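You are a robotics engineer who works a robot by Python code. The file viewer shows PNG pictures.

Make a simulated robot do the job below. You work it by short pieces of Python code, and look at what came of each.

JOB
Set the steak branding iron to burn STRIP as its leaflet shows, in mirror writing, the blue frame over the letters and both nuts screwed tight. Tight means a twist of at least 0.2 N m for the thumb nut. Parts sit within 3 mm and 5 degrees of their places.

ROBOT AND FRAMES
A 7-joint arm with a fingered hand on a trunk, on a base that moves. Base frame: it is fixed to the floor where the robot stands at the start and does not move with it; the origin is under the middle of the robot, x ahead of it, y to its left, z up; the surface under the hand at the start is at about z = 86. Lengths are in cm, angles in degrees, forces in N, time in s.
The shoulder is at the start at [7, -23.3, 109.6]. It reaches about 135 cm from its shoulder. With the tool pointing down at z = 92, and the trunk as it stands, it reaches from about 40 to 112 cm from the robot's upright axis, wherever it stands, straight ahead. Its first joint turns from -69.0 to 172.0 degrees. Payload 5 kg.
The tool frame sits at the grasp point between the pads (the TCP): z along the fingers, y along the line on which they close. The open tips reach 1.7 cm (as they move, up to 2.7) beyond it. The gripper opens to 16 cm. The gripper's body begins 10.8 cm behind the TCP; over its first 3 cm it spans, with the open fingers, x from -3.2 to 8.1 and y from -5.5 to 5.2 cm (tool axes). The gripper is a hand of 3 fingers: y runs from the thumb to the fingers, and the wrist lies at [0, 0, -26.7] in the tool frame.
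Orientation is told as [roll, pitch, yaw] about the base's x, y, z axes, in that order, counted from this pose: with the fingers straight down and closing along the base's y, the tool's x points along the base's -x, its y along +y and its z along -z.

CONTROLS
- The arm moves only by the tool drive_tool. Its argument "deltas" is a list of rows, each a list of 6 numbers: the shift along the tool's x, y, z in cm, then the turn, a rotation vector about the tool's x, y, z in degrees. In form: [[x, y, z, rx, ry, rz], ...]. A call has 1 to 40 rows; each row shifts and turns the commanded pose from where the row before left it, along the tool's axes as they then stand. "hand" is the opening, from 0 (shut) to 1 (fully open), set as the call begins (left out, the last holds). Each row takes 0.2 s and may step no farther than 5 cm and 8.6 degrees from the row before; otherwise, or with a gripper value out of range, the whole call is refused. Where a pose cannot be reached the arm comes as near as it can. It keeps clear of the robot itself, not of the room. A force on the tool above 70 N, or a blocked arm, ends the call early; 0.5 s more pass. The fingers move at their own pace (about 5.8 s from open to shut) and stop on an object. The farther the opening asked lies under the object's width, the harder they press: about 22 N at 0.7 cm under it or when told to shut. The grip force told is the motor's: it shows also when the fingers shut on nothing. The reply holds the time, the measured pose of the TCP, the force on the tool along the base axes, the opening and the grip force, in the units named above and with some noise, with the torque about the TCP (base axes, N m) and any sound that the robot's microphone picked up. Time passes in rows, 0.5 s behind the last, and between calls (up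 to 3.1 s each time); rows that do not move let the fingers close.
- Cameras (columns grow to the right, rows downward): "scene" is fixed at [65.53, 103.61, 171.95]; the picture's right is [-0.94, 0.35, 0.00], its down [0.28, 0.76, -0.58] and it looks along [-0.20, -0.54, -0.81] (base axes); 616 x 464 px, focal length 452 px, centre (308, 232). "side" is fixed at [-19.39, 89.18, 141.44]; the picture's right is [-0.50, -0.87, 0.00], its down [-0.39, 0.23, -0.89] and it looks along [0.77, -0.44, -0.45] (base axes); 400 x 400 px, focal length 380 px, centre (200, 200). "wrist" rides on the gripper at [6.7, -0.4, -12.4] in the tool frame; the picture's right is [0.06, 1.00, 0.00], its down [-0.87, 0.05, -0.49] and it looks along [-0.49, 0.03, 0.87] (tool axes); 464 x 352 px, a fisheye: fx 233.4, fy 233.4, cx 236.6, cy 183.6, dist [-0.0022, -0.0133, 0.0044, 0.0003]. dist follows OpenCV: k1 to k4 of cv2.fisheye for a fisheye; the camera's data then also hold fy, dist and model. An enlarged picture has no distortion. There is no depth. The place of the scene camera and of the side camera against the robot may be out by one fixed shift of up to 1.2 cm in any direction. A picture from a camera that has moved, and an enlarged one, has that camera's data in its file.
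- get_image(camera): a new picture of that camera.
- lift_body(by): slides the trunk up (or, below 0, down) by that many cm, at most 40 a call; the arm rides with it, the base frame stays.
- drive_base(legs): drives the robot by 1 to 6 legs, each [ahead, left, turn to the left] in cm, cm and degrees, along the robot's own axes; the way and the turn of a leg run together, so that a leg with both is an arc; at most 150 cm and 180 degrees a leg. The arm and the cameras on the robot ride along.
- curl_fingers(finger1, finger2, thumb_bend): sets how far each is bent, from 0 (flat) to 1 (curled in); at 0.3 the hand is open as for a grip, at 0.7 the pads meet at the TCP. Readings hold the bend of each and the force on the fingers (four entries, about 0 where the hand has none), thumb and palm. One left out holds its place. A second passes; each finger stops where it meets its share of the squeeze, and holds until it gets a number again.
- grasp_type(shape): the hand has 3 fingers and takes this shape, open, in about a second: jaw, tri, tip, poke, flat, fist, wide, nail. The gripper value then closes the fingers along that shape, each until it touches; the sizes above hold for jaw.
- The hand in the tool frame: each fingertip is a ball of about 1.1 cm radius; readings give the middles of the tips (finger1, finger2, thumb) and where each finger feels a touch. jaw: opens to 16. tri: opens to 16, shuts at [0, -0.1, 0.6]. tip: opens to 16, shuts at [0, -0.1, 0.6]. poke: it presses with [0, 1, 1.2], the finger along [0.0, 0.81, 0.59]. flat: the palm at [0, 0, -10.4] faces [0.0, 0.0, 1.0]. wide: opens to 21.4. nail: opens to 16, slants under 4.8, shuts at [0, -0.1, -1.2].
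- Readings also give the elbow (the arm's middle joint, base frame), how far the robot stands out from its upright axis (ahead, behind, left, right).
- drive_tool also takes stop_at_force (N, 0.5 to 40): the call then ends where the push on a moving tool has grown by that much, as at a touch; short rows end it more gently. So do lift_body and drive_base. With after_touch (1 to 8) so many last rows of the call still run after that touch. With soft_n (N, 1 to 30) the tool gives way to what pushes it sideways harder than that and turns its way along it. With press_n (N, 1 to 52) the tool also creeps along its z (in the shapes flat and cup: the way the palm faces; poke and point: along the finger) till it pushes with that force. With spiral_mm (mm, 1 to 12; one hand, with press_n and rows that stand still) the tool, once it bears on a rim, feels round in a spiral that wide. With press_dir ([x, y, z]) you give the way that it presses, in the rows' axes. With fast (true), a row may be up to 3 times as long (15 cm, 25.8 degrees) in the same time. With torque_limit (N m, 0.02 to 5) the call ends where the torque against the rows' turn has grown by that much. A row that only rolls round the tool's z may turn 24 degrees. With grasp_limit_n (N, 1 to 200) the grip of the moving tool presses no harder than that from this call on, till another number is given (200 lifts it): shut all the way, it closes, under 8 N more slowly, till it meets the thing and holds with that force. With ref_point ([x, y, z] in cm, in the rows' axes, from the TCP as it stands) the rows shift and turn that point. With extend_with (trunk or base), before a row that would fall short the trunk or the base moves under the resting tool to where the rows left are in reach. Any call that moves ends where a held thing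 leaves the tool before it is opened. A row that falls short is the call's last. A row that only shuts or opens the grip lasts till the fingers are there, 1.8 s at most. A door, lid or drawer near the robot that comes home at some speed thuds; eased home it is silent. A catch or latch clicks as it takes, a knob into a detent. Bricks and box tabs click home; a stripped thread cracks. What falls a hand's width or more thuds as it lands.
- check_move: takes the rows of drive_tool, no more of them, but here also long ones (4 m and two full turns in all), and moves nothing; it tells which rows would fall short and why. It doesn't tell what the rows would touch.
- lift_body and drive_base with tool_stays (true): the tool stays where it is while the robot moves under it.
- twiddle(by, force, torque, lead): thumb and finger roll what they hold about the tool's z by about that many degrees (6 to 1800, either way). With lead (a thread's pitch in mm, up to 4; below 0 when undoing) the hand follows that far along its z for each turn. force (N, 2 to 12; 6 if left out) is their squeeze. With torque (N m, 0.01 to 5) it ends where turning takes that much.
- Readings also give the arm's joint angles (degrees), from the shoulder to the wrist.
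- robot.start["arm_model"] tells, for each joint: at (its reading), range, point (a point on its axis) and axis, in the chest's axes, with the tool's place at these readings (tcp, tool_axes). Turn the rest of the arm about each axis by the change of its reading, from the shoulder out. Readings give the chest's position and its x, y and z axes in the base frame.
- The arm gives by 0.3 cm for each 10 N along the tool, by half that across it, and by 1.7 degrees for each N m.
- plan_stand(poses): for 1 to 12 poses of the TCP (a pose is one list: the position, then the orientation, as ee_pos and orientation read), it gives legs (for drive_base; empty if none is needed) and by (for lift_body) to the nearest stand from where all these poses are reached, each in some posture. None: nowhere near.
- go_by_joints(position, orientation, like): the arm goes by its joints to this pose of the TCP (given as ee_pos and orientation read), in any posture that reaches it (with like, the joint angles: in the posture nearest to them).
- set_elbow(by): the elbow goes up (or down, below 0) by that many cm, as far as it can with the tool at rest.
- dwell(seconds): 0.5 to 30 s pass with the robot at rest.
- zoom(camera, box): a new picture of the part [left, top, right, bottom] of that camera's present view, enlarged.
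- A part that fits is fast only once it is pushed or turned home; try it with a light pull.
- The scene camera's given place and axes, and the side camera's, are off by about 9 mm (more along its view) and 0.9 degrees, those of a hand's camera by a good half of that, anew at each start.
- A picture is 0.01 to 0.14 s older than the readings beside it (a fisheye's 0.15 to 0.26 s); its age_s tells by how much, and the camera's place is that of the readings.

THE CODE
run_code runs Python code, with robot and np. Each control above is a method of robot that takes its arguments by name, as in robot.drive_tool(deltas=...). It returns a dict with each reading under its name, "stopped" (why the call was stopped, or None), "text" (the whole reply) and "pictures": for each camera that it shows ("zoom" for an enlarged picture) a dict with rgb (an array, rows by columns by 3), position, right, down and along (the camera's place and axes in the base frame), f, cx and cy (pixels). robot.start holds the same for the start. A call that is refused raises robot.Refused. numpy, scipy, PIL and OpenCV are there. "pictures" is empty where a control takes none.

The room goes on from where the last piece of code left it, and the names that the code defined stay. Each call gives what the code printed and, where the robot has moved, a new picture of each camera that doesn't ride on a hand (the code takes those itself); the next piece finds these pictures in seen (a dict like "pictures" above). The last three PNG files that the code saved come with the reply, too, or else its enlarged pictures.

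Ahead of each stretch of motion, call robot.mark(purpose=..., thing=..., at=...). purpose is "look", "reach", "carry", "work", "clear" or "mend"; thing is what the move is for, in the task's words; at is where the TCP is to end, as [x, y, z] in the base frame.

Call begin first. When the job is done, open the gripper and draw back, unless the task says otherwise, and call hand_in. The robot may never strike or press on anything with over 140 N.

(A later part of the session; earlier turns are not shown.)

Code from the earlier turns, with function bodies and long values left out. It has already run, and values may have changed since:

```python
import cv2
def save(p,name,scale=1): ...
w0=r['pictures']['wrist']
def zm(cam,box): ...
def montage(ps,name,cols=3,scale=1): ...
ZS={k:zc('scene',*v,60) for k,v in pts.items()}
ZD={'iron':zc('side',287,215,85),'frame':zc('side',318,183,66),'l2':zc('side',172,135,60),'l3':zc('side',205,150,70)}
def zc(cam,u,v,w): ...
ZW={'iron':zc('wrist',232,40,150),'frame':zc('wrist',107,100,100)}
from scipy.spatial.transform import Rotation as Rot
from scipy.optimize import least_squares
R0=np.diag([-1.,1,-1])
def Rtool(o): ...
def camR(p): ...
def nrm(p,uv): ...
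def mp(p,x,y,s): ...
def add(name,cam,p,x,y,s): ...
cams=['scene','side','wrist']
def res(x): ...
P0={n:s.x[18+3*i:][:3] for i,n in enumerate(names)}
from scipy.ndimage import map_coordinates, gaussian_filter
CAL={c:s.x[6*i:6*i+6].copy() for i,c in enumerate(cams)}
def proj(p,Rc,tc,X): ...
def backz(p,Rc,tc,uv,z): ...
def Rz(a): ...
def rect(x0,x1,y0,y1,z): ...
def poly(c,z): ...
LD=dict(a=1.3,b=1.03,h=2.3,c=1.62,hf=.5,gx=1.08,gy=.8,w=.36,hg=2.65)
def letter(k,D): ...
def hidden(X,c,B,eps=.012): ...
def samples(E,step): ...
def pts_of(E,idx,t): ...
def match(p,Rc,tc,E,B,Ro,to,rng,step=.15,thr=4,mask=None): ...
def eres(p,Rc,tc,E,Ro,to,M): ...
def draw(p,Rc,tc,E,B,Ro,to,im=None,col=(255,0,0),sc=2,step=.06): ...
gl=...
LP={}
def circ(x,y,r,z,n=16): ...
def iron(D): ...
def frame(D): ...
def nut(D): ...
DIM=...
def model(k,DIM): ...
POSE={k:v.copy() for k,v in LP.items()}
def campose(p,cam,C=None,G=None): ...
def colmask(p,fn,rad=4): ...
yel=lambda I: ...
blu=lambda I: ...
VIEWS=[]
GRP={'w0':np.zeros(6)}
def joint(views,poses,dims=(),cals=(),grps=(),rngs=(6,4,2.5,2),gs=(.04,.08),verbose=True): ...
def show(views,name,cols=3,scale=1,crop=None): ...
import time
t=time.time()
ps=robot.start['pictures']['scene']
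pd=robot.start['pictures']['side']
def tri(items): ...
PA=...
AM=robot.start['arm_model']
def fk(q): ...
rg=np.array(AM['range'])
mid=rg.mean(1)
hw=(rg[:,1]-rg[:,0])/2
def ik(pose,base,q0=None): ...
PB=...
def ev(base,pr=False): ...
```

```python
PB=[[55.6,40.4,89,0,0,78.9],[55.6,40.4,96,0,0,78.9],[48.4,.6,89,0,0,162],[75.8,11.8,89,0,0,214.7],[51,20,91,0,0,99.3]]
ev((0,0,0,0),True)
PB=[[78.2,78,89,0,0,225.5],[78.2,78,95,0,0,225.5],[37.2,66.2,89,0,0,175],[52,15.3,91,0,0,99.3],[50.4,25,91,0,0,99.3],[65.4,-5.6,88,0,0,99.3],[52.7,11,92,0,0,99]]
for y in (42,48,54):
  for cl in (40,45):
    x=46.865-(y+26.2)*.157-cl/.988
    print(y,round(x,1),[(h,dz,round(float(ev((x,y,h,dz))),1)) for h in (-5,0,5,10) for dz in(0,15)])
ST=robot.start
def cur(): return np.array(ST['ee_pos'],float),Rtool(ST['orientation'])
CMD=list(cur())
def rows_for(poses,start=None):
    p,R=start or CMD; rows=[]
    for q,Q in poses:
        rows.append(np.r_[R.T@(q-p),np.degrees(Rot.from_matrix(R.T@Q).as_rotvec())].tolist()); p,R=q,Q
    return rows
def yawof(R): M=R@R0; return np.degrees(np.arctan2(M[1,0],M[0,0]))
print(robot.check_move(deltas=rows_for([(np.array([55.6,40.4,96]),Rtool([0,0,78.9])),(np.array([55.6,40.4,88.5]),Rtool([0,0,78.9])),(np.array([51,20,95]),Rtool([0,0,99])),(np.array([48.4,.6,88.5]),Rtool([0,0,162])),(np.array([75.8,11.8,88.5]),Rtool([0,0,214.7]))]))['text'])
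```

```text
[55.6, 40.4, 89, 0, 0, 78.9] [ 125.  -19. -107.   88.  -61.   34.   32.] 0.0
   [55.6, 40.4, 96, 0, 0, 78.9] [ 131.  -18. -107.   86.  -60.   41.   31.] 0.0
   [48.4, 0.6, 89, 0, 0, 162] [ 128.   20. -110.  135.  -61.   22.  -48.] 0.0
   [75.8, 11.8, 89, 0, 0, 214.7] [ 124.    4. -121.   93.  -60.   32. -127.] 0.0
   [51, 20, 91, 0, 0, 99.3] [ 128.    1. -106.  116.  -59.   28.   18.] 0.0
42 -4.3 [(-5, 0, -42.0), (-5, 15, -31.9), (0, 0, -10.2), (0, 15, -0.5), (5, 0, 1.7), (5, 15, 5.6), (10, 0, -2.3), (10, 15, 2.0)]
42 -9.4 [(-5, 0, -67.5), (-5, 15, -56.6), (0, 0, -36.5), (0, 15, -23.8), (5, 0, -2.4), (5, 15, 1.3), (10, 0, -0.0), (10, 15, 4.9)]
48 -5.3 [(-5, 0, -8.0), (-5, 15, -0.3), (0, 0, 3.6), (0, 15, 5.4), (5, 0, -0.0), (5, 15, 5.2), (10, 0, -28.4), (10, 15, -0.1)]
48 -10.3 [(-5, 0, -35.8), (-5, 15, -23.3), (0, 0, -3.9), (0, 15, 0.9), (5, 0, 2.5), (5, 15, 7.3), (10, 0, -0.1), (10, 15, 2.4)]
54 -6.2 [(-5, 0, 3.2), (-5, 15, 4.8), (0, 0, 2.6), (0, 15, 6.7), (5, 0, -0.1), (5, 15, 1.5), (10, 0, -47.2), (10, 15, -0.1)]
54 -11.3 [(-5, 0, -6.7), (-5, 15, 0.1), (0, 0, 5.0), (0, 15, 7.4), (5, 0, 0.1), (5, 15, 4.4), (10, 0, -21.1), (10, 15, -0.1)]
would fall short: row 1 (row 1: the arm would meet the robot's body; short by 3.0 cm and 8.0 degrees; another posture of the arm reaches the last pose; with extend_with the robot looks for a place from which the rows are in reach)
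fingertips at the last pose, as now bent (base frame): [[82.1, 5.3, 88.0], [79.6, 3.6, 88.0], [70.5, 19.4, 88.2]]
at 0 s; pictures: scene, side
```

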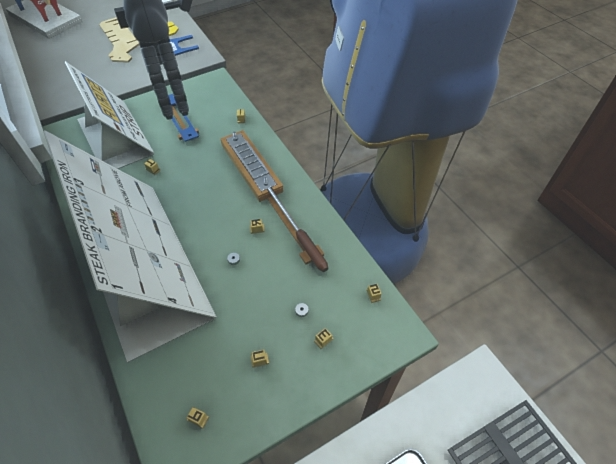

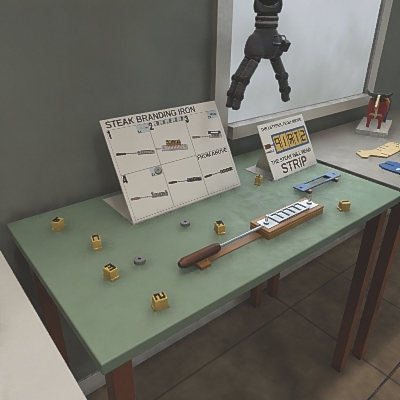

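```python
def upd(r,pr=True):
    global ST; ST=r
    if pr: print({k:r[k] for k in('clock','ee_pos','orientation','wrist_force','finger_gap','grip_force','stopped')})
    return r
def bez(P,n=400):
    P=np.array(P,float); t=np.linspace(0,1,n)[:,None,None]; Q=np.repeat(P[None],n,0)
    while Q.shape[1]>1: Q=Q[:,:-1]*(1-t)+Q[:,1:]*t
    return Q[:,0]
YAW=[0.]
def curyaw():
    y=yawof(cur()[1]); YAW[0]=y+360*round((100-y)/360); return YAW[0]
def plan(to,yaw,via=(),vmax=4.,wmax=8.,nmin=3,rp=(0,0),turn=(0,1)):
    p,R=cur(); y0=curyaw(); C=bez([p,*via,to]); o0=np.array(ST['orientation'][:2])
    L=np.r_[0,np.cumsum(np.linalg.norm(np.diff(C,axis=0),axis=1))]; u=L/max(L[-1],1e-9)
    a=np.clip((u-turn[0])/(turn[1]-turn[0]),0,1); a=a if turn==(0,1) else .5*a+.5*(3*a*a-2*a**3); Y=y0+(yaw-y0)*a
    T=np.r_[0,np.cumsum(np.maximum(np.diff(L)/vmax,np.abs(np.diff(Y))/wmax))]
    n=nmin
    while True:
        w=np.minimum(1,np.minimum(np.arange(n)+1,n-np.arange(n))/3.5)
        if w.sum()>=T[-1]: break
        n+=1
    tt=np.cumsum(w)/w.sum()*T[-1]
    return [(np.array([np.interp(t,T,C[:,i]) for i in range(3)]),Rtool([*(o0+(np.array(rp)-o0)*t/T[-1]),np.interp(t,T,Y)])) for t in tt]
def go(to,yaw,via=(),vmax=4.,wmax=8.,nmin=3,rp=(0,0),turn=(0,1),check=True,still=0,**kw):
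    rows=rows_for(plan(np.array(to,float),yaw,via,vmax,wmax,nmin,rp,turn),cur())+[[0]*6]*still
    if check:
        t=robot.check_move(deltas=rows)['text']
        if 'would fall short' in t: raise RuntimeError(t)
    return upd(robot.drive_tool(deltas=rows,**kw))
pI=POSE['I']
robot.mark(purpose='reach',thing='letter I',at=[pI[0],pI[1],88.6])
r=upd(robot.grasp_type(shape='tip')); print(r['fingertips'])
r=go([pI[0],pI[1],93],162,via=[[52,5,112],[pI[0],pI[1],102]],hand=0.29)
print(r['text'])
w=robot.get_image(camera='wrist')['pictures']['wrist']; save(w,'a.png',2)
```

```text
{'clock': 0.9, 'ee_pos': [65.91, 21.87, 118.15], 'orientation': [0.1, 0.1, -0.1], 'wrist_force': [-0.4, 0.3, 0.2], 'finger_gap': 16.0, 'grip_force': 0.1, 'stopped': None}
[[1.5, 9.01, 0.78], [-1.48, 9.04, 0.72], [-0.07, -9.19, 0.51]]
{'clock': 6.7, 'ee_pos': [48.2, 0.6, 93.22], 'orientation': [0.2, 0.1, 162.1], 'wrist_force': [-0.3, 0.4, 0.4], 'finger_gap': 4.6, 'grip_force': 0.1, 'stopped': None}
clock: 6.7
ee_pos: [48.2, 0.6, 93.22]
orientation: [0.2, 0.1, 162.1]
wrist_force: [-0.3, 0.4, 0.4]
wrist_torque: [0.0, 0.01, 0.0]
finger_gap: 4.6
grip_force: 0.1
shape: tip
bend: [0.59, 0.59, 0.59]
finger forces: [0.1, 0.1, 0.1, 0.0, 0.0, 0.1]
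fingertips: [[1.53, 3.31, 0.51], [-1.46, 3.3, 0.56], [0.04, -3.52, 0.56]]
joint angles: [141.3, 17.4, -117.4, 134.3, -49.4, 28.5, -46.9]
elbow: [42.53, -36.86, 150.86]
joints allow a turn about the tool's z of: [220.0, -120.0]
trunk travel left (down, up): [-48.6, 45.4]
robot x, y, heading: [-0.09, 0.16, 0.3]
stands out: [57.2, 28.0, 28.0, 47.0]
chest position: [0.35, -0.23, 109.48]
chest axes: [[1.0, 0.0, -0.0034], [0.0, 1.0, 0.0023], [0.0034, -0.0023, 1.0]]
at 7 s; pictures: scene, side, a.png
```

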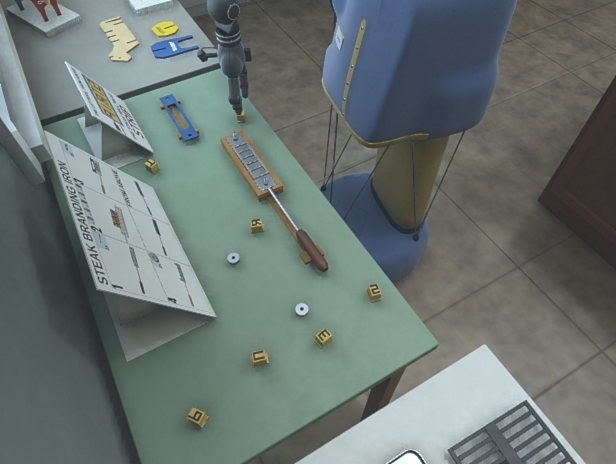

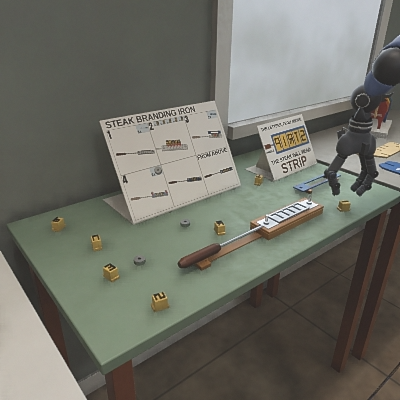

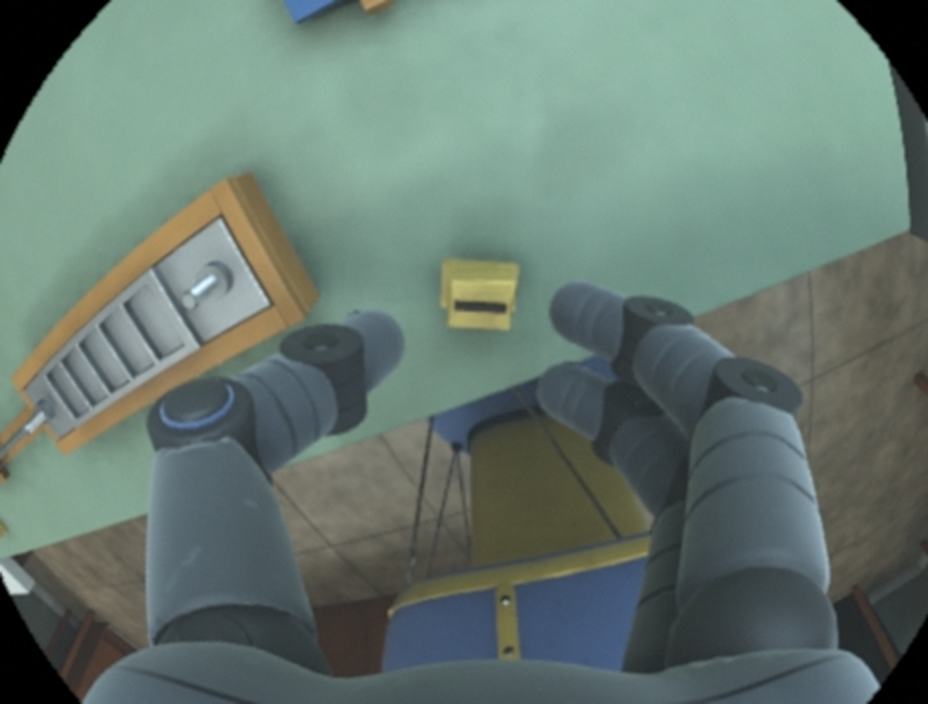

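```python
def fish(p,Rc,tc,X):
    q=(np.atleast_2d(X)-tc)@Rc; r=np.hypot(q[:,0],q[:,1]); th=np.arctan2(r,q[:,2]); k=p['dist']
    td=th*(1+k[0]*th**2+k[1]*th**4+k[2]*th**6+k[3]*th**8)
    return np.c_[p['f']*td*q[:,0]/r+p['cx'],p['f']*td*q[:,1]/r+p['cy']]
def zat(cam,X,size):
    p=robot.get_image(camera=cam)['pictures'][cam] if cam=='wrist' else robot.start['pictures'][cam]
    Rc,tc=campose(p,cam); X=np.array(X,float)
    u,v=(fish if cam=='wrist' else proj)(p,Rc,tc,X)[0]; w=size*p['f']/np.linalg.norm(X-tc)
    if cam=='wrist':
        w=min(w,340); u=np.clip(u,w/2+.1,463.9-w/2); v=np.clip(v,w/2+.1,351.9-w/2); return zm(cam,[u-w/2,v-w/2,u+w/2,v+w/2])
    return zc(cam,u,v,w*(616/464 if cam=='scene' else 1))
for i in range(3):
    r=robot.get_image(camera='wrist'); print(r.keys(),r['pictures']['wrist']['position'],r['pictures']['wrist']['along'])
GRP['w1']=np.zeros(6)
V1=[('I','I','wrist',zat('wrist',POSE['I'][:3]+[0,0,1.4],9),'w1'),('iron','iron','wrist',zat('wrist',POSE['iron'][:3]+[.8,-5,0],14),'w1')]
show(V1,'a.png',2,.8)
p,R=cur(); TIP1=np.array(ST['fingertips'])@R.T+p
FT={c:zat(c,p,11) for c in cams}
def drawtips(pp,cam,tips,im=None,rad=1.1):
    Rc,tc=campose(pp,cam)
    for X in tips:
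        d=(X-tc)/np.linalg.norm(X-tc); a=np.cross(d,[0,.1,1]); a/=np.linalg.norm(a); Ro=np.stack([a,np.cross(d,a),d],1)
        im=draw(pp,Rc,tc,np.array(circ(0,0,rad,0,40)),[],Ro,X,im)
    return im
montage([drawtips(FT[c],c,TIP1) for c in cams],'b.png',2,.8)
```

```text
dict_keys(['stopped', 'text', 'taken', 'pictures']) [ 54.74  -1.05 105.64] [-0.476  0.118 -0.871]
dict_keys(['stopped', 'text', 'taken', 'pictures']) [ 54.74  -1.05 105.64] [-0.476  0.118 -0.871]
dict_keys(['stopped', 'text', 'taken', 'pictures']) [ 54.74  -1.05 105.64] [-0.476  0.118 -0.871]
at 7 s; pictures: a.png, b.png
```

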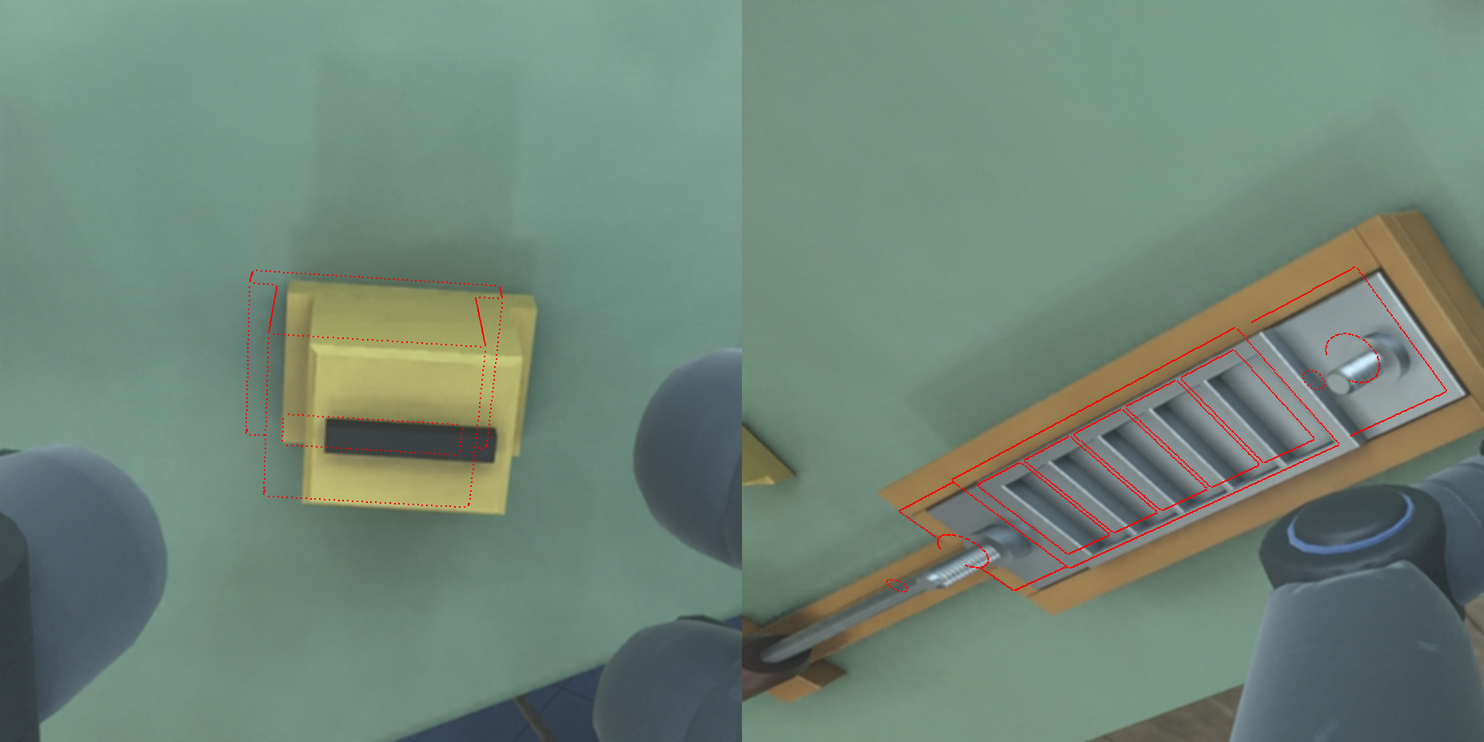

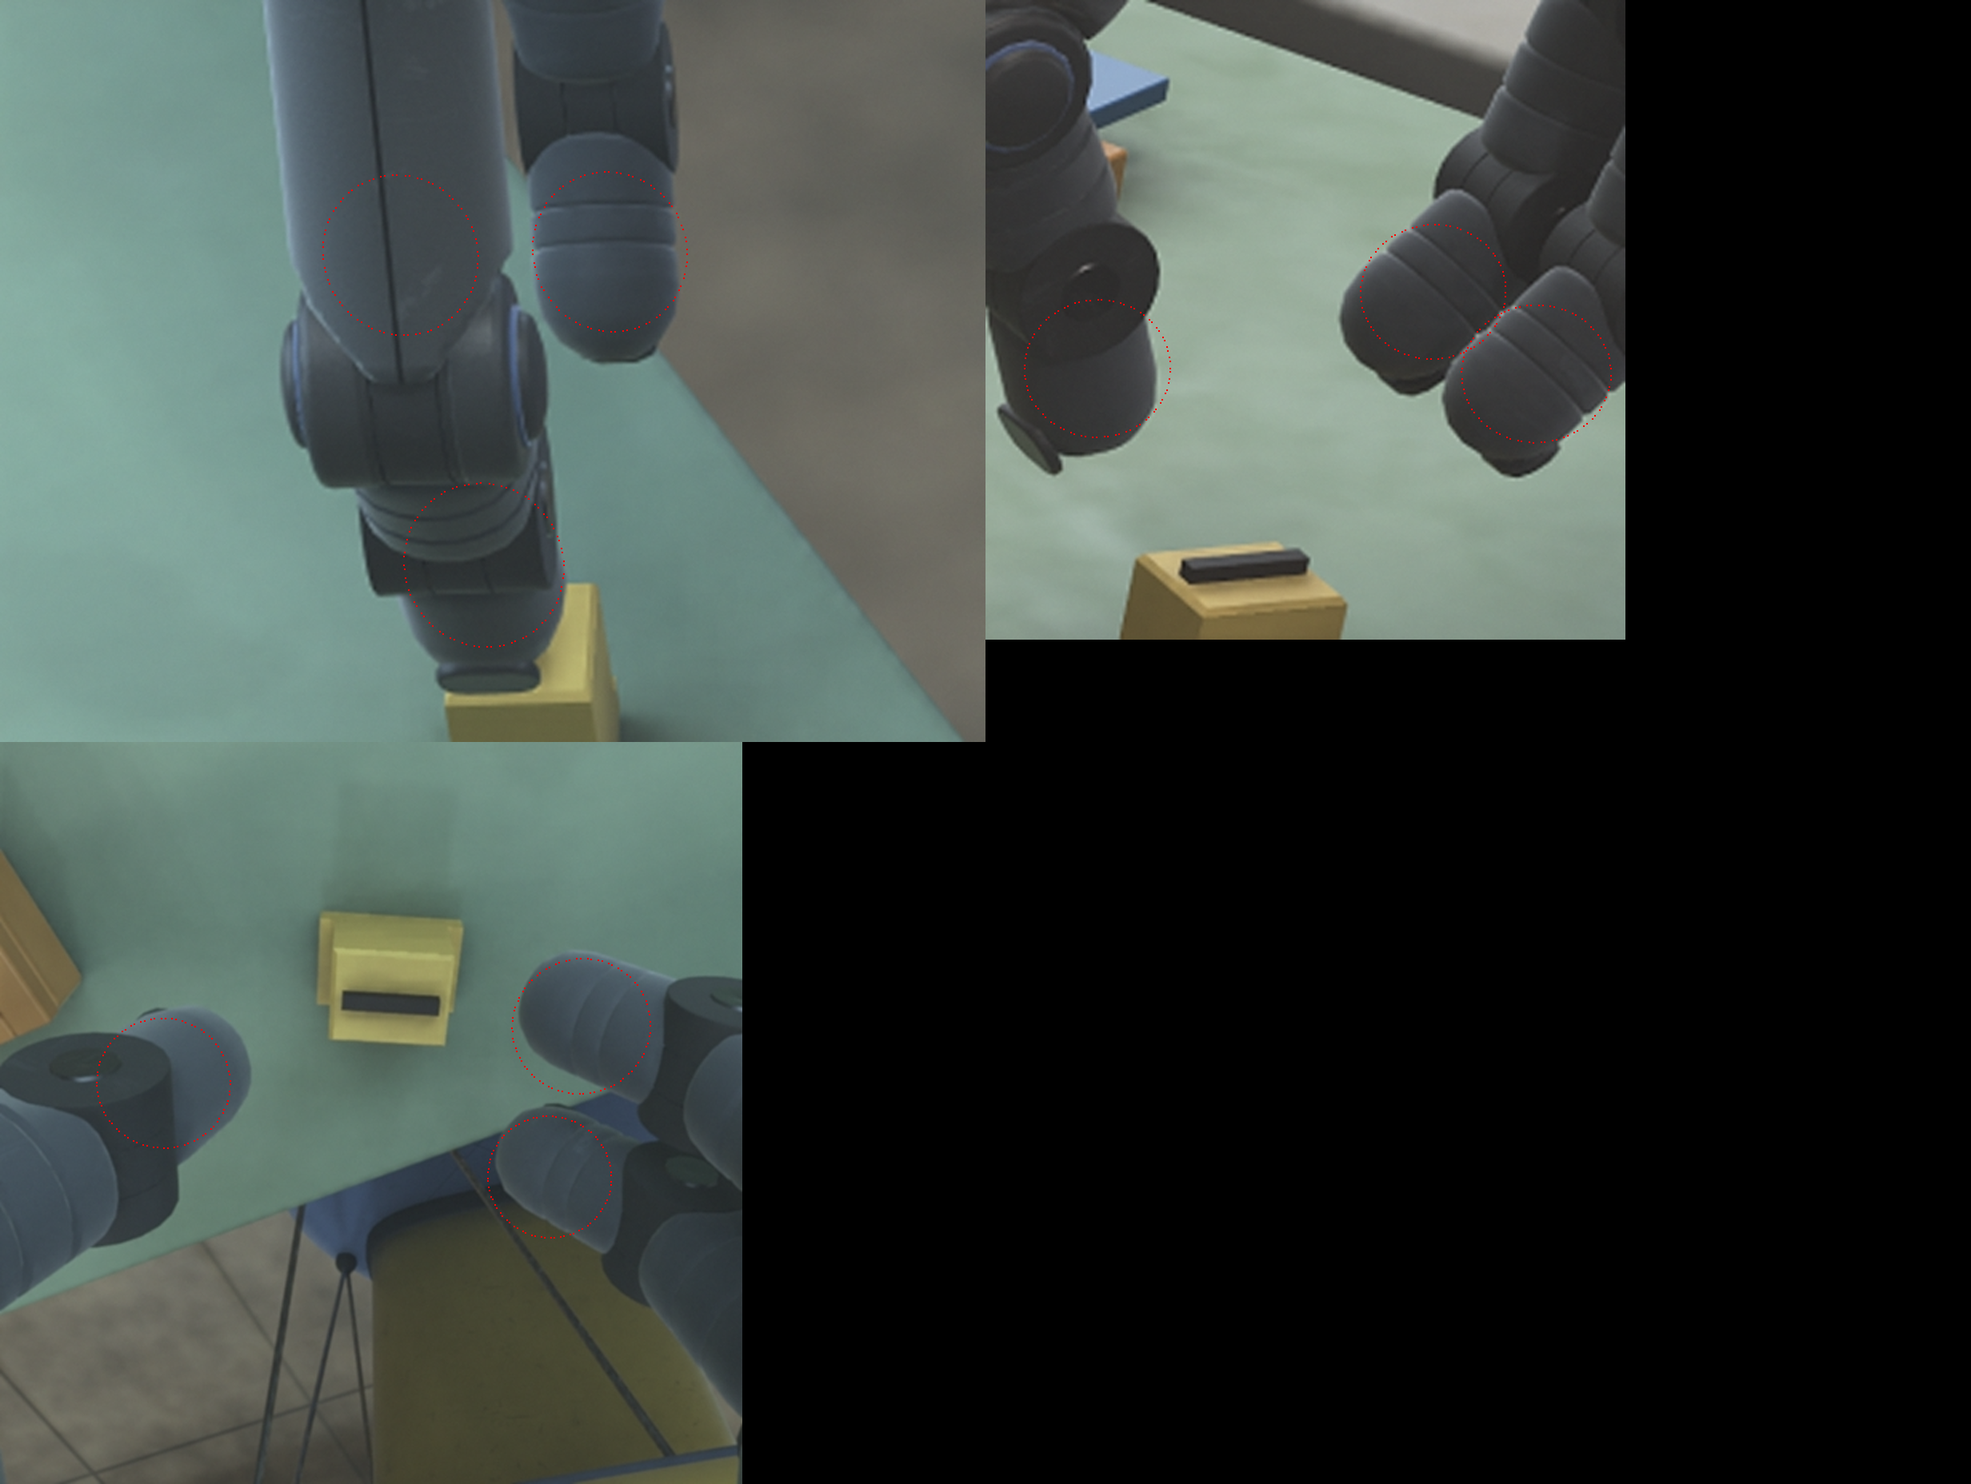

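```python
def score(p,Rc,tc,E,B,Ro,to,D,sig=1.5,mask=None):
    key=('g',sig)
    if key not in p:
        I=np.asarray(p['rgb'],float); p[key]=(gaussian_filter(I,(sig,sig,0),order=(0,1,0)),gaussian_filter(I,(sig,sig,0),order=(1,0,0)))
    gx,gy=p[key]; H,W=gx.shape[:2]
    idx,t=samples(E,.25); X=pts_of(E,idx,t); ok=~hidden(X,Ro.T@(tc-to),B); idx,t,X=idx[ok],t[ok],X[ok]
    Xw=X@Ro.T+to; d=proj(p,Rc,tc,pts_of(E,idx,t+.01)@Ro.T+to)-proj(p,Rc,tc,Xw); d/=np.linalg.norm(d,axis=1)[:,None]
    out=[]
    for dd in D:
        uv=proj(p,Rc,tc,Xw+dd); ok=(uv[:,0]>0)&(uv[:,0]<W-1)&(uv[:,1]>0)&(uv[:,1]<H-1)
        if mask is not None: ok&=mask(uv,X)
        u,v=uv[ok].astype(int).T
        g=np.linalg.norm(-gx[v,u]*d[ok,1:2]+gy[v,u]*d[ok,0:1],axis=1); out.append(np.sqrt(g).sum())
    return np.array(out)
def grid(a,b,c,st): return np.array([(x,y,z) for x in np.arange(-a,a+1e-6,st) for y in np.arange(-b,b+1e-6,st) for z in np.arange(-c,c+1e-6,st)])
def coarse_grp(views,g,rng=(.8,.8,.4),st=.1):
    D=grid(*rng,st); S=0
    for k,m,cam,p,_ in views: S=S+score(p,*campose(p,cam,G=GRP[g]),*model(m,DIM),Rz(POSE[k][3]),POSE[k][:3],D,2.,colmask(p,yel) if m in 'STRIP' else None)
    GRP[g][:3]-=D[S.argmax()]; return GRP[g]
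print(coarse_grp(V1,'w1'))
joint(V1,[],[],[],['w1'],rngs=(8,6,4,3,2),gs=(1,1))
VIEWS+=V1
sd=joint(VIEWS,list(POSE),list(DIM),cams,['w0','w1'],rngs=(3,2,2),gs=(.04,.08)); print(sd[-30:].reshape(-1,6))
show(V1,'a.png',2,.8)
montage([drawtips(FT[c],c,TIP1,rad=1.0) for c in cams],'b.png',2,.8)
p,R=cur(); print('I in tool',R.T@(POSE['I'][:3]-p))
for w_,st_ in((w0,robot.start),(w,ST)):
    Rt=Rtool(st_['orientation']); print(Rt.T@(w_['position']-st_['ee_pos']),Rot.from_matrix(Rt.T@camR(w_)).as_euler('xyz',degrees=True))
```

```text
[0.4 0.4 0.4 0.  0.  0. ]
[('I', 'wrist', 169, 0.23), ('iron', 'wrist', 414, 0.35)]
w1 [ 0.272  0.355  0.258  0.145 -0.148 -0.053]
[('I', 'scene', 177, 0.25), ('I', 'side', 141, 0.21), ('I', 'wrist', 184, 0.25), ('T', 'scene', 155, 0.02), ('T', 'side', 189, 0.2), ('T', 'wrist', 210, 0.21), ('R', 'scene', 197, 0.23), ('R', 'side', 153, 0.23), ('R', 'wrist', 197, 0.2), ('S', 'scene', 193, 0.05), ('S', 'side', 209, 0.19), ('P', 'scene', 191, 0.16), ('P', 'side', 136, 0.23), ('P', 'wrist', 142, 0.2), ('iron', 'scene', 433, 0.5), ('iron', 'side', 428, 0.26), ('iron', 'wrist', 437, 0.26), ('frame', 'scene', 211, 0.25), ('frame', 'side', 361, 0.24), ('frame', 'wrist', 365, 0.23), ('n1', 'scene', 58, 0.23), ('n1', 'side', 60, 0.02), ('n1', 'wrist', 59, 0.23), ('n2', 'scene', 58, 0.22), ('n2', 'side', 57, 0.23), ('n2', 'wrist', 59, 0.25), ('I', 'wrist', 171, 0.24), ('iron', 'wrist', 419, 0.25)]
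I [48.178  0.298 85.497 71.858]
T [ 75.829  11.588  85.499 124.676]
R [ 55.461  40.413  85.533 -11.196]
S [ 36.935  66.51   85.554 -95.041]
P [ 78.251  78.312  85.555 135.429]
iron [51.015 20.06  88.761  9.222]
frame [65.364 -5.979 87.035  9.195]
n1 [ 63.013  47.034  86.813 -28.523]
n2 [ 52.844  64.65   86.826 -28.345]
L {'a': 1.304, 'b': 1.063, 'h': 2.554, 'c': 1.665, 'hf': 0.575, 'gx': 1.058, 'gy': 0.797, 'w': 0.357, 'hg': 2.966}
iron {'kx': 2.194, 'ky': 6.754, 'px': 2.176, 'py': 10.97, 'pz': -0.579, 'ox': 1.723, 'oy': 1.155, 'pitch': 2.492, 'sy': 9.39, 'sr': 0.286, 'sz': 2.04, 'cr': 0.794, 'cz': 0.133}
frame {'x': 2.09, 'y': 10.784, 't': 0.466, 'wx': 1.37, 'wy': 6.176, 'h': 0.469, 'h2': 0.468, 'hy': 9.385}
nut {'r': 1.341, 'ri': 0.432}
scene [ 0.546  1.714  1.534  0.428 -0.292  0.254]
side [ 1.028 -0.036 -0.508 -0.395  0.052 -0.642]
wrist [-0.151 -0.434 -0.156 -0.454  0.299  0.064]
w0 [-0.004 -0.002 -0.019  0.047 -0.013  0.018]
w1 [ 0.002 -0.     0.018  0.032 -0.    -0.013]
[[0.383 0.255 0.338 0.072 0.145 0.191]
 [0.358 0.357 0.331 0.087 0.197 0.123]
 [0.05  0.16  0.264 0.116 0.131 0.196]
 [0.04  0.04  0.038 0.071 0.076 0.062]
 [0.04  0.04  0.038 0.071 0.078 0.063]]
I in tool [0.059 0.267 7.724]
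[  6.791  -0.422 -12.528] [-29.426  -0.014  86.347]
[  6.752  -0.397 -12.41 ] [-29.478   0.03   86.445]
at 7 s; pictures: a.png, b.png
```

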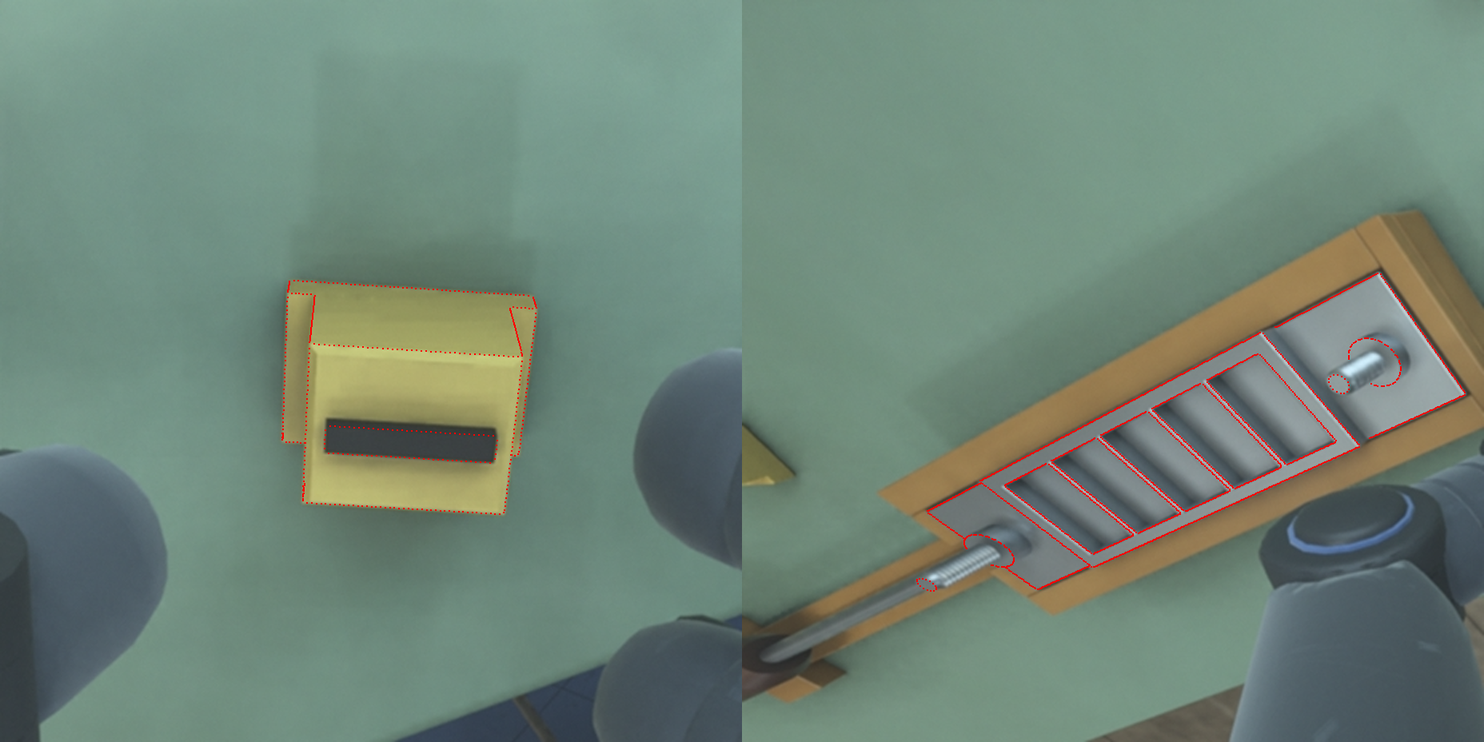

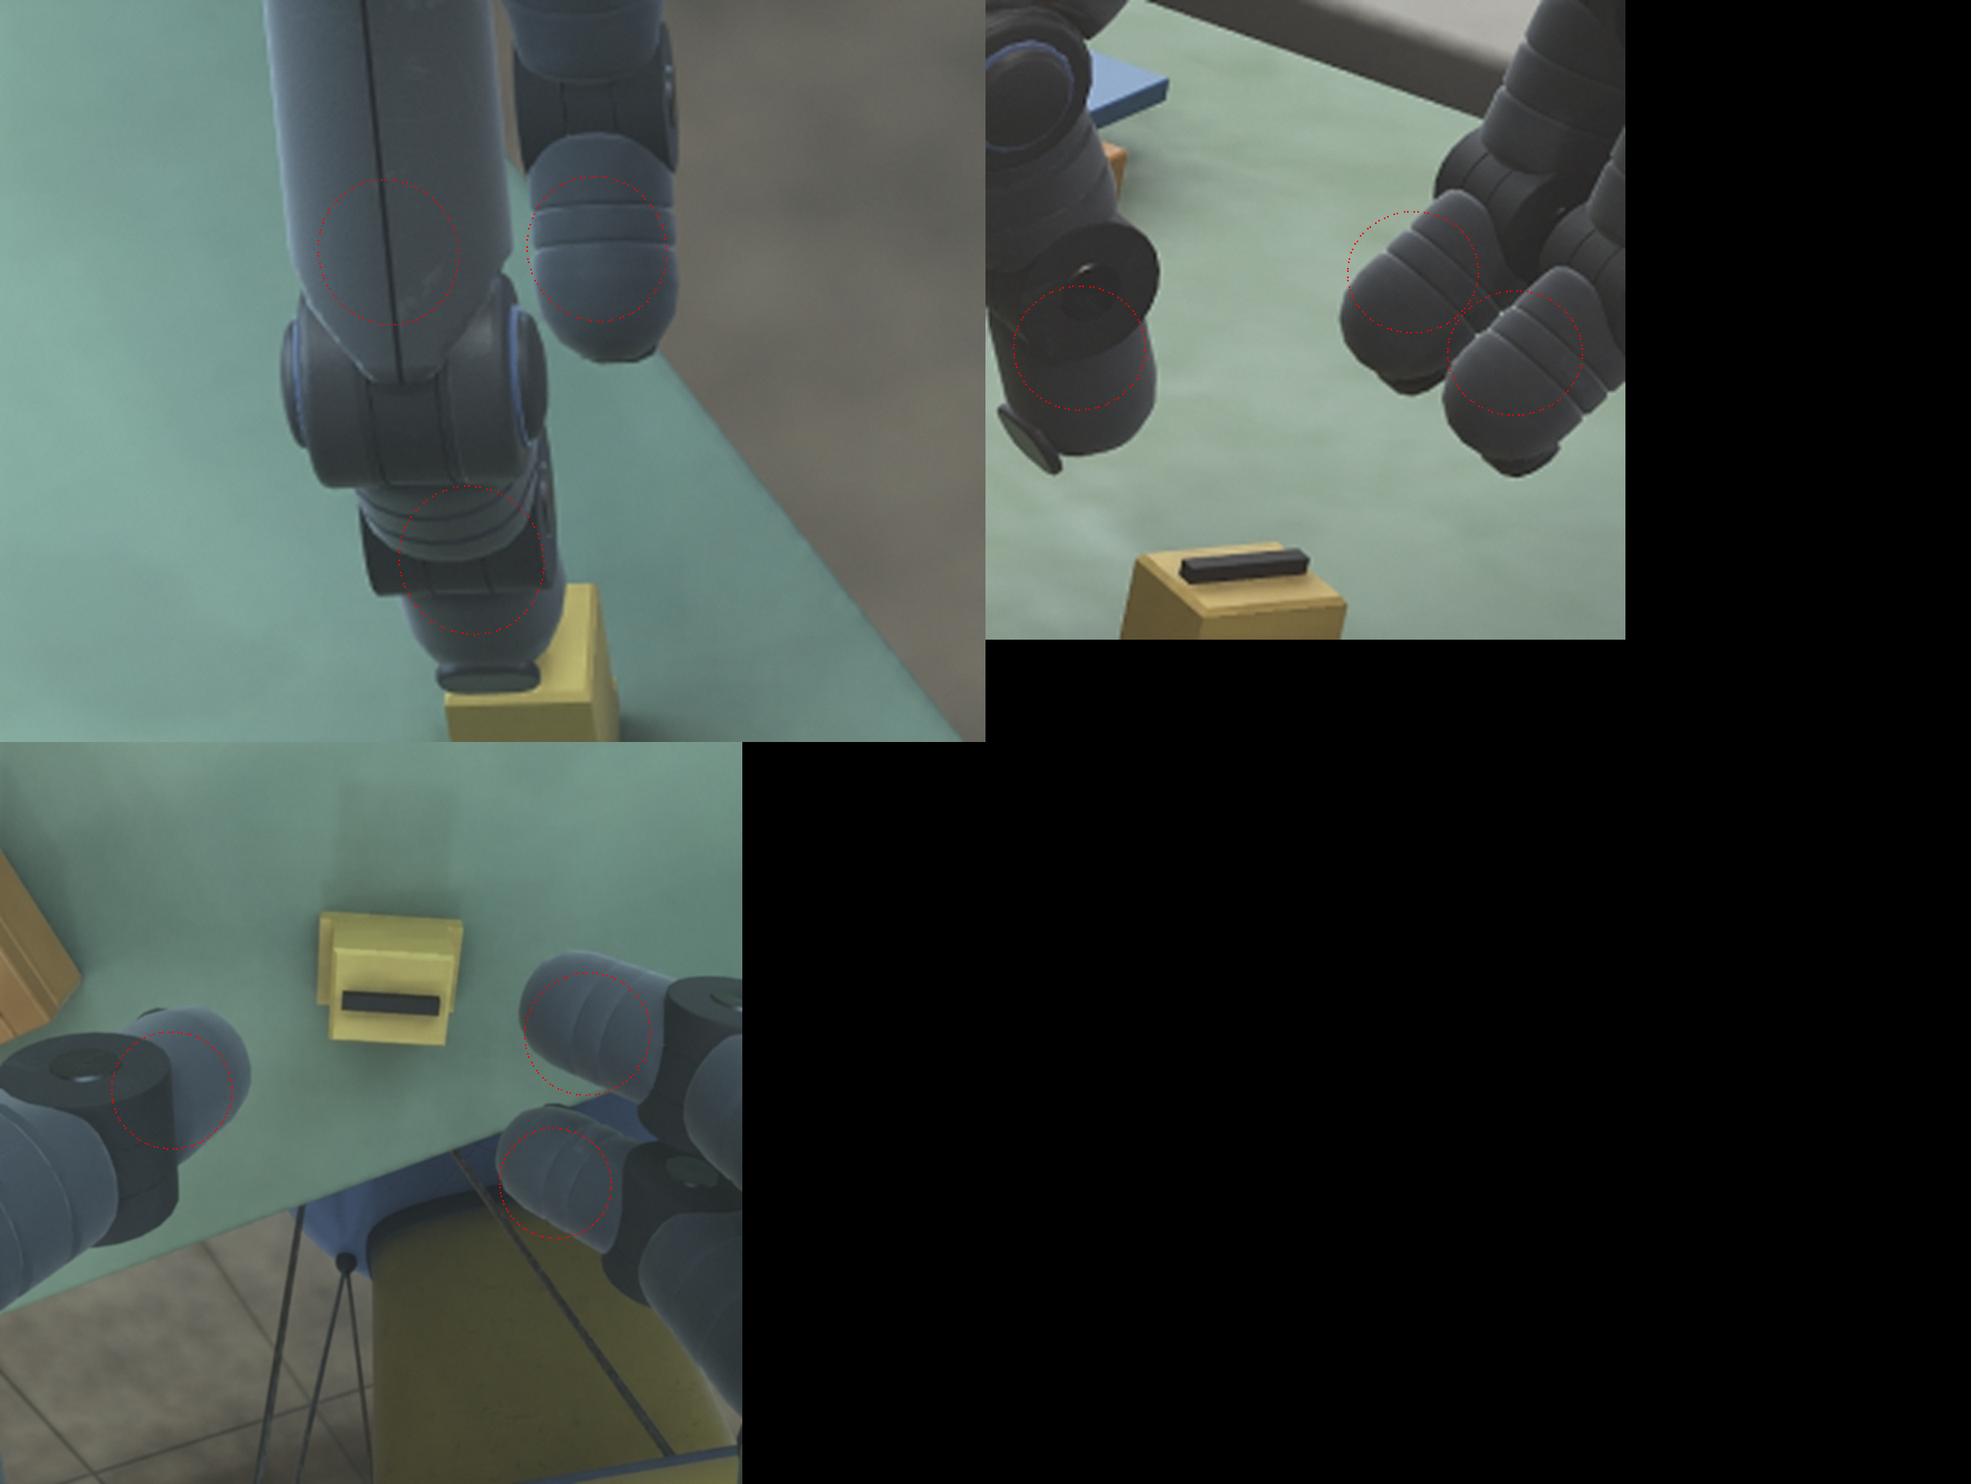

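```python
def gauge(dz):
    for k in POSE: POSE[k][2]+=dz
    CAL['scene'][2]+=dz; CAL['side'][2]+=dz; CAL['wrist'][:3]+=camR(w0).T@np.array([0,0,dz])
gauge(.53); print(CAL)
MT=[]
def logm(w_,st_):
    Rt=Rtool(st_['orientation']); MT.append((Rt.T@(w_['position']-st_['ee_pos']),Rt.T@camR(w_)))
logm(w0,robot.start); logm(w,ST)
def tcp_from(p,G=None):
    t=np.mean([m[0] for m in MT],0); Rm=Rot.from_matrix(np.array([m[1] for m in MT])).mean().as_matrix()
    R=camR(p); pos=p['position'].copy()
    if G is not None: R=Rot.from_rotvec(np.radians(G[3:])).as_matrix()@R; pos=pos+G[:3]
    Rt=R@Rm.T; return pos-Rt@t,Rt
def ori(R): return Rot.from_matrix(R@R0).as_euler('xyz',degrees=True)
def fine(start,to,Rto,n,lat=None,**kw):
    p,R=start; w_=np.sin(np.pi*(np.arange(n)+.5)/n)+.3; u=np.cumsum(w_)/w_.sum(); rv=Rot.from_matrix(R.T@Rto).as_rotvec(); P=[]
    for a in u:
        b=a if lat is None else min(1,a/lat); P.append((p+(np.array(to)-p)*[b,b,a],R@Rot.from_rotvec(rv*b).as_matrix()))
    return upd(robot.drive_tool(deltas=rows_for(P,start),**kw))
st=tcp_from(w,GRP['w1']); print(st[0],ori(st[1]))
Rg=Rtool([0,0,POSE['I'][3]+90]); tg=POSE['I'][:3]+Rg@np.array([0,.05,-2.55]); print(tg)
r=fine(st,tg,Rg,6,lat=.6)
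def look(keys,g,sizes=None,coarse=(.3,.3,.2),pr=True):
    w_=robot.get_image(camera='wrist')['pictures']['wrist']; logm(w_,ST); GRP[g]=np.zeros(6)
    V=[(k,k,'wrist',zat('wrist',POSE[k][:3]+[0,0,1.4*(k in 'STRIP')],(sizes or {}).get(k,7 if k not in('iron','frame') else 17)),g) for k in keys]
    coarse_grp(V,g,coarse); joint(V,[],[],[],[g],rngs=(6,4,3,2),gs=(.15,.08),verbose=pr)
    st=tcp_from(w_,GRP[g])
    if pr: print('tcp by sight',st[0],ori(st[1]),'mount',MT[-1][0])
    return st,V
st,V=look(['I'],'w2'); print('I in tool',st[1].T@(POSE['I'][:3]-st[0]))
show(V,'a.png',1,.8); montage([zat('side',st[0],10),zat('scene',st[0],10)],'b.png',2,1.5)
```

```text
{'scene': array([ 0.546,  1.714,  2.064,  0.428, -0.292,  0.254]), 'side': array([ 1.028, -0.036,  0.022, -0.395,  0.052, -0.642]), 'wrist': array([-0.151, -0.175, -0.618, -0.454,  0.299,  0.064])}
[48.175  0.604 93.183] [  0.193   0.066 162.038]
[48.163  0.251 88.577]
{'clock': 8.2, 'ee_pos': [48.22, 0.19, 88.57], 'orientation': [0.2, 0.0, 162.1], 'wrist_force': [-0.2, -0.2, 0.3], 'finger_gap': 4.6, 'grip_force': 0.0, 'stopped': None}
[('I', 'wrist', 166, 0.26)]
w2 [0.046 0.045 0.321 0.005 0.005 0.001]
tcp by sight [48.221  0.307 88.792] [  0.186   0.005 162.023] mount [  6.674  -0.473 -12.322]
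I in tool [-0.038  0.012  2.765]
at 8 s; pictures: scene, side, a.png, b.png
```

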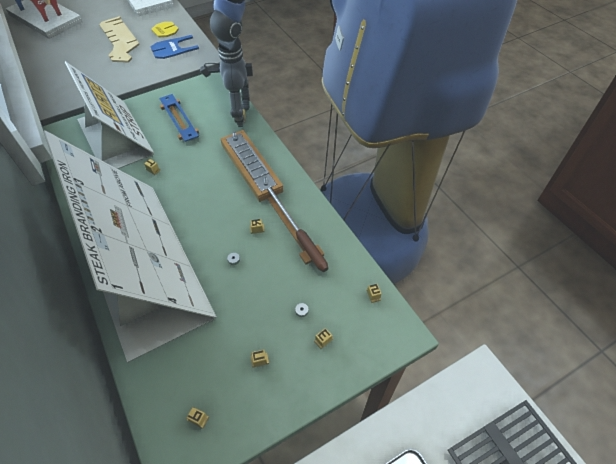

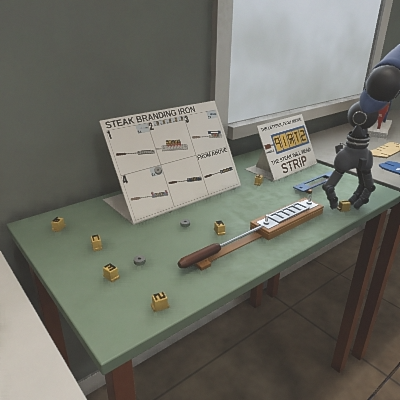

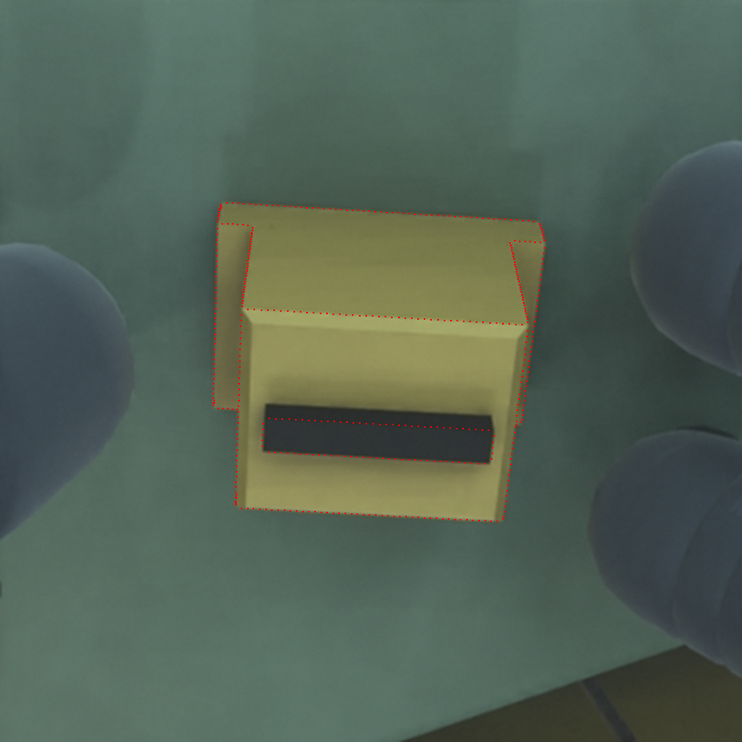

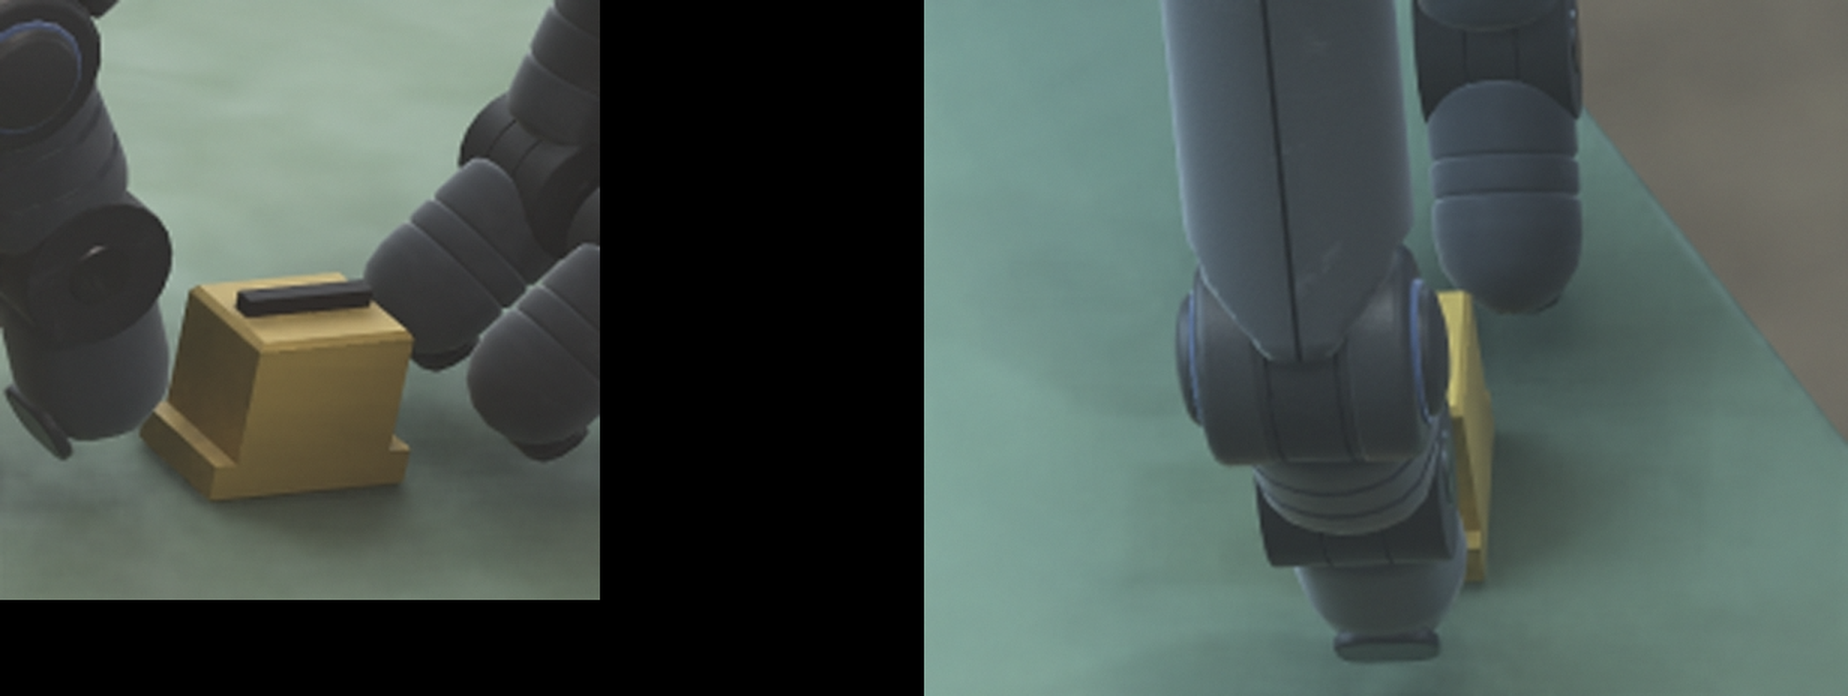

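```python
MT.pop()
st,V=look(['I'],'w2'); print('I in tool',st[1].T@(POSE['I'][:3]-st[0])); VIEWS+=V
r=upd(robot.drive_tool(deltas=[[0]*6],hand=0,grasp_limit_n=10)); print(r['text'])
```

```text
[('I', 'wrist', 166, 0.26)]
w2 [0.045 0.045 0.32  0.004 0.005 0.001]
tcp by sight [48.221  0.307 88.791] [  0.186   0.005 162.023] mount [  6.674  -0.473 -12.322]
I in tool [-0.038  0.012  2.765]
{'clock': 10.1, 'ee_pos': [48.24, 0.2, 88.58], 'orientation': [0.2, 0.0, 162.1], 'wrist_force': [-0.3, 0.7, 0.4], 'finger_gap': 2.22, 'grip_force': 8.0, 'stopped': None}
clock: 10.1
ee_pos: [48.24, 0.2, 88.58]
orientation: [0.2, 0.0, 162.1]
wrist_force: [-0.3, 0.7, 0.4]
mean force: [0.12, 0.06, -0.07]
wrist_torque: [-0.01, 0.0, -0.01]
finger_gap: 2.22
grip_force: 8.0
shape: tip
bend: [0.65, 0.64, 0.65]
finger forces: [2.6, 3.7, 0.0, 0.1, 6.3, 0.0]
fingertips: [[1.55, 2.07, 0.66], [-1.49, 2.24, 0.59], [0.01, -2.18, 0.52]]
touch: [[0.86, 1.48, 0.63], [-1.23, 1.44, 0.62], [0.04, -1.26, 0.43]]
joint angles: [137.7, 16.0, -119.7, 135.5, -48.4, 22.7, -46.4]
elbow: [45.32, -35.62, 148.87]
joints allow a turn about the tool's z of: [220.0, -120.0]
trunk travel left (down, up): [-48.6, 45.4]
robot x, y, heading: [-0.09, 0.16, 0.3]
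stands out: [57.3, 28.0, 28.0, 45.8]
chest position: [0.37, -0.22, 109.52]
chest axes: [[1.0, 0.0, -0.0036], [0.0, 1.0, 0.0023], [0.0036, -0.0023, 1.0]]
at 10 s; pictures: scene, side, 068_zoom.png
```

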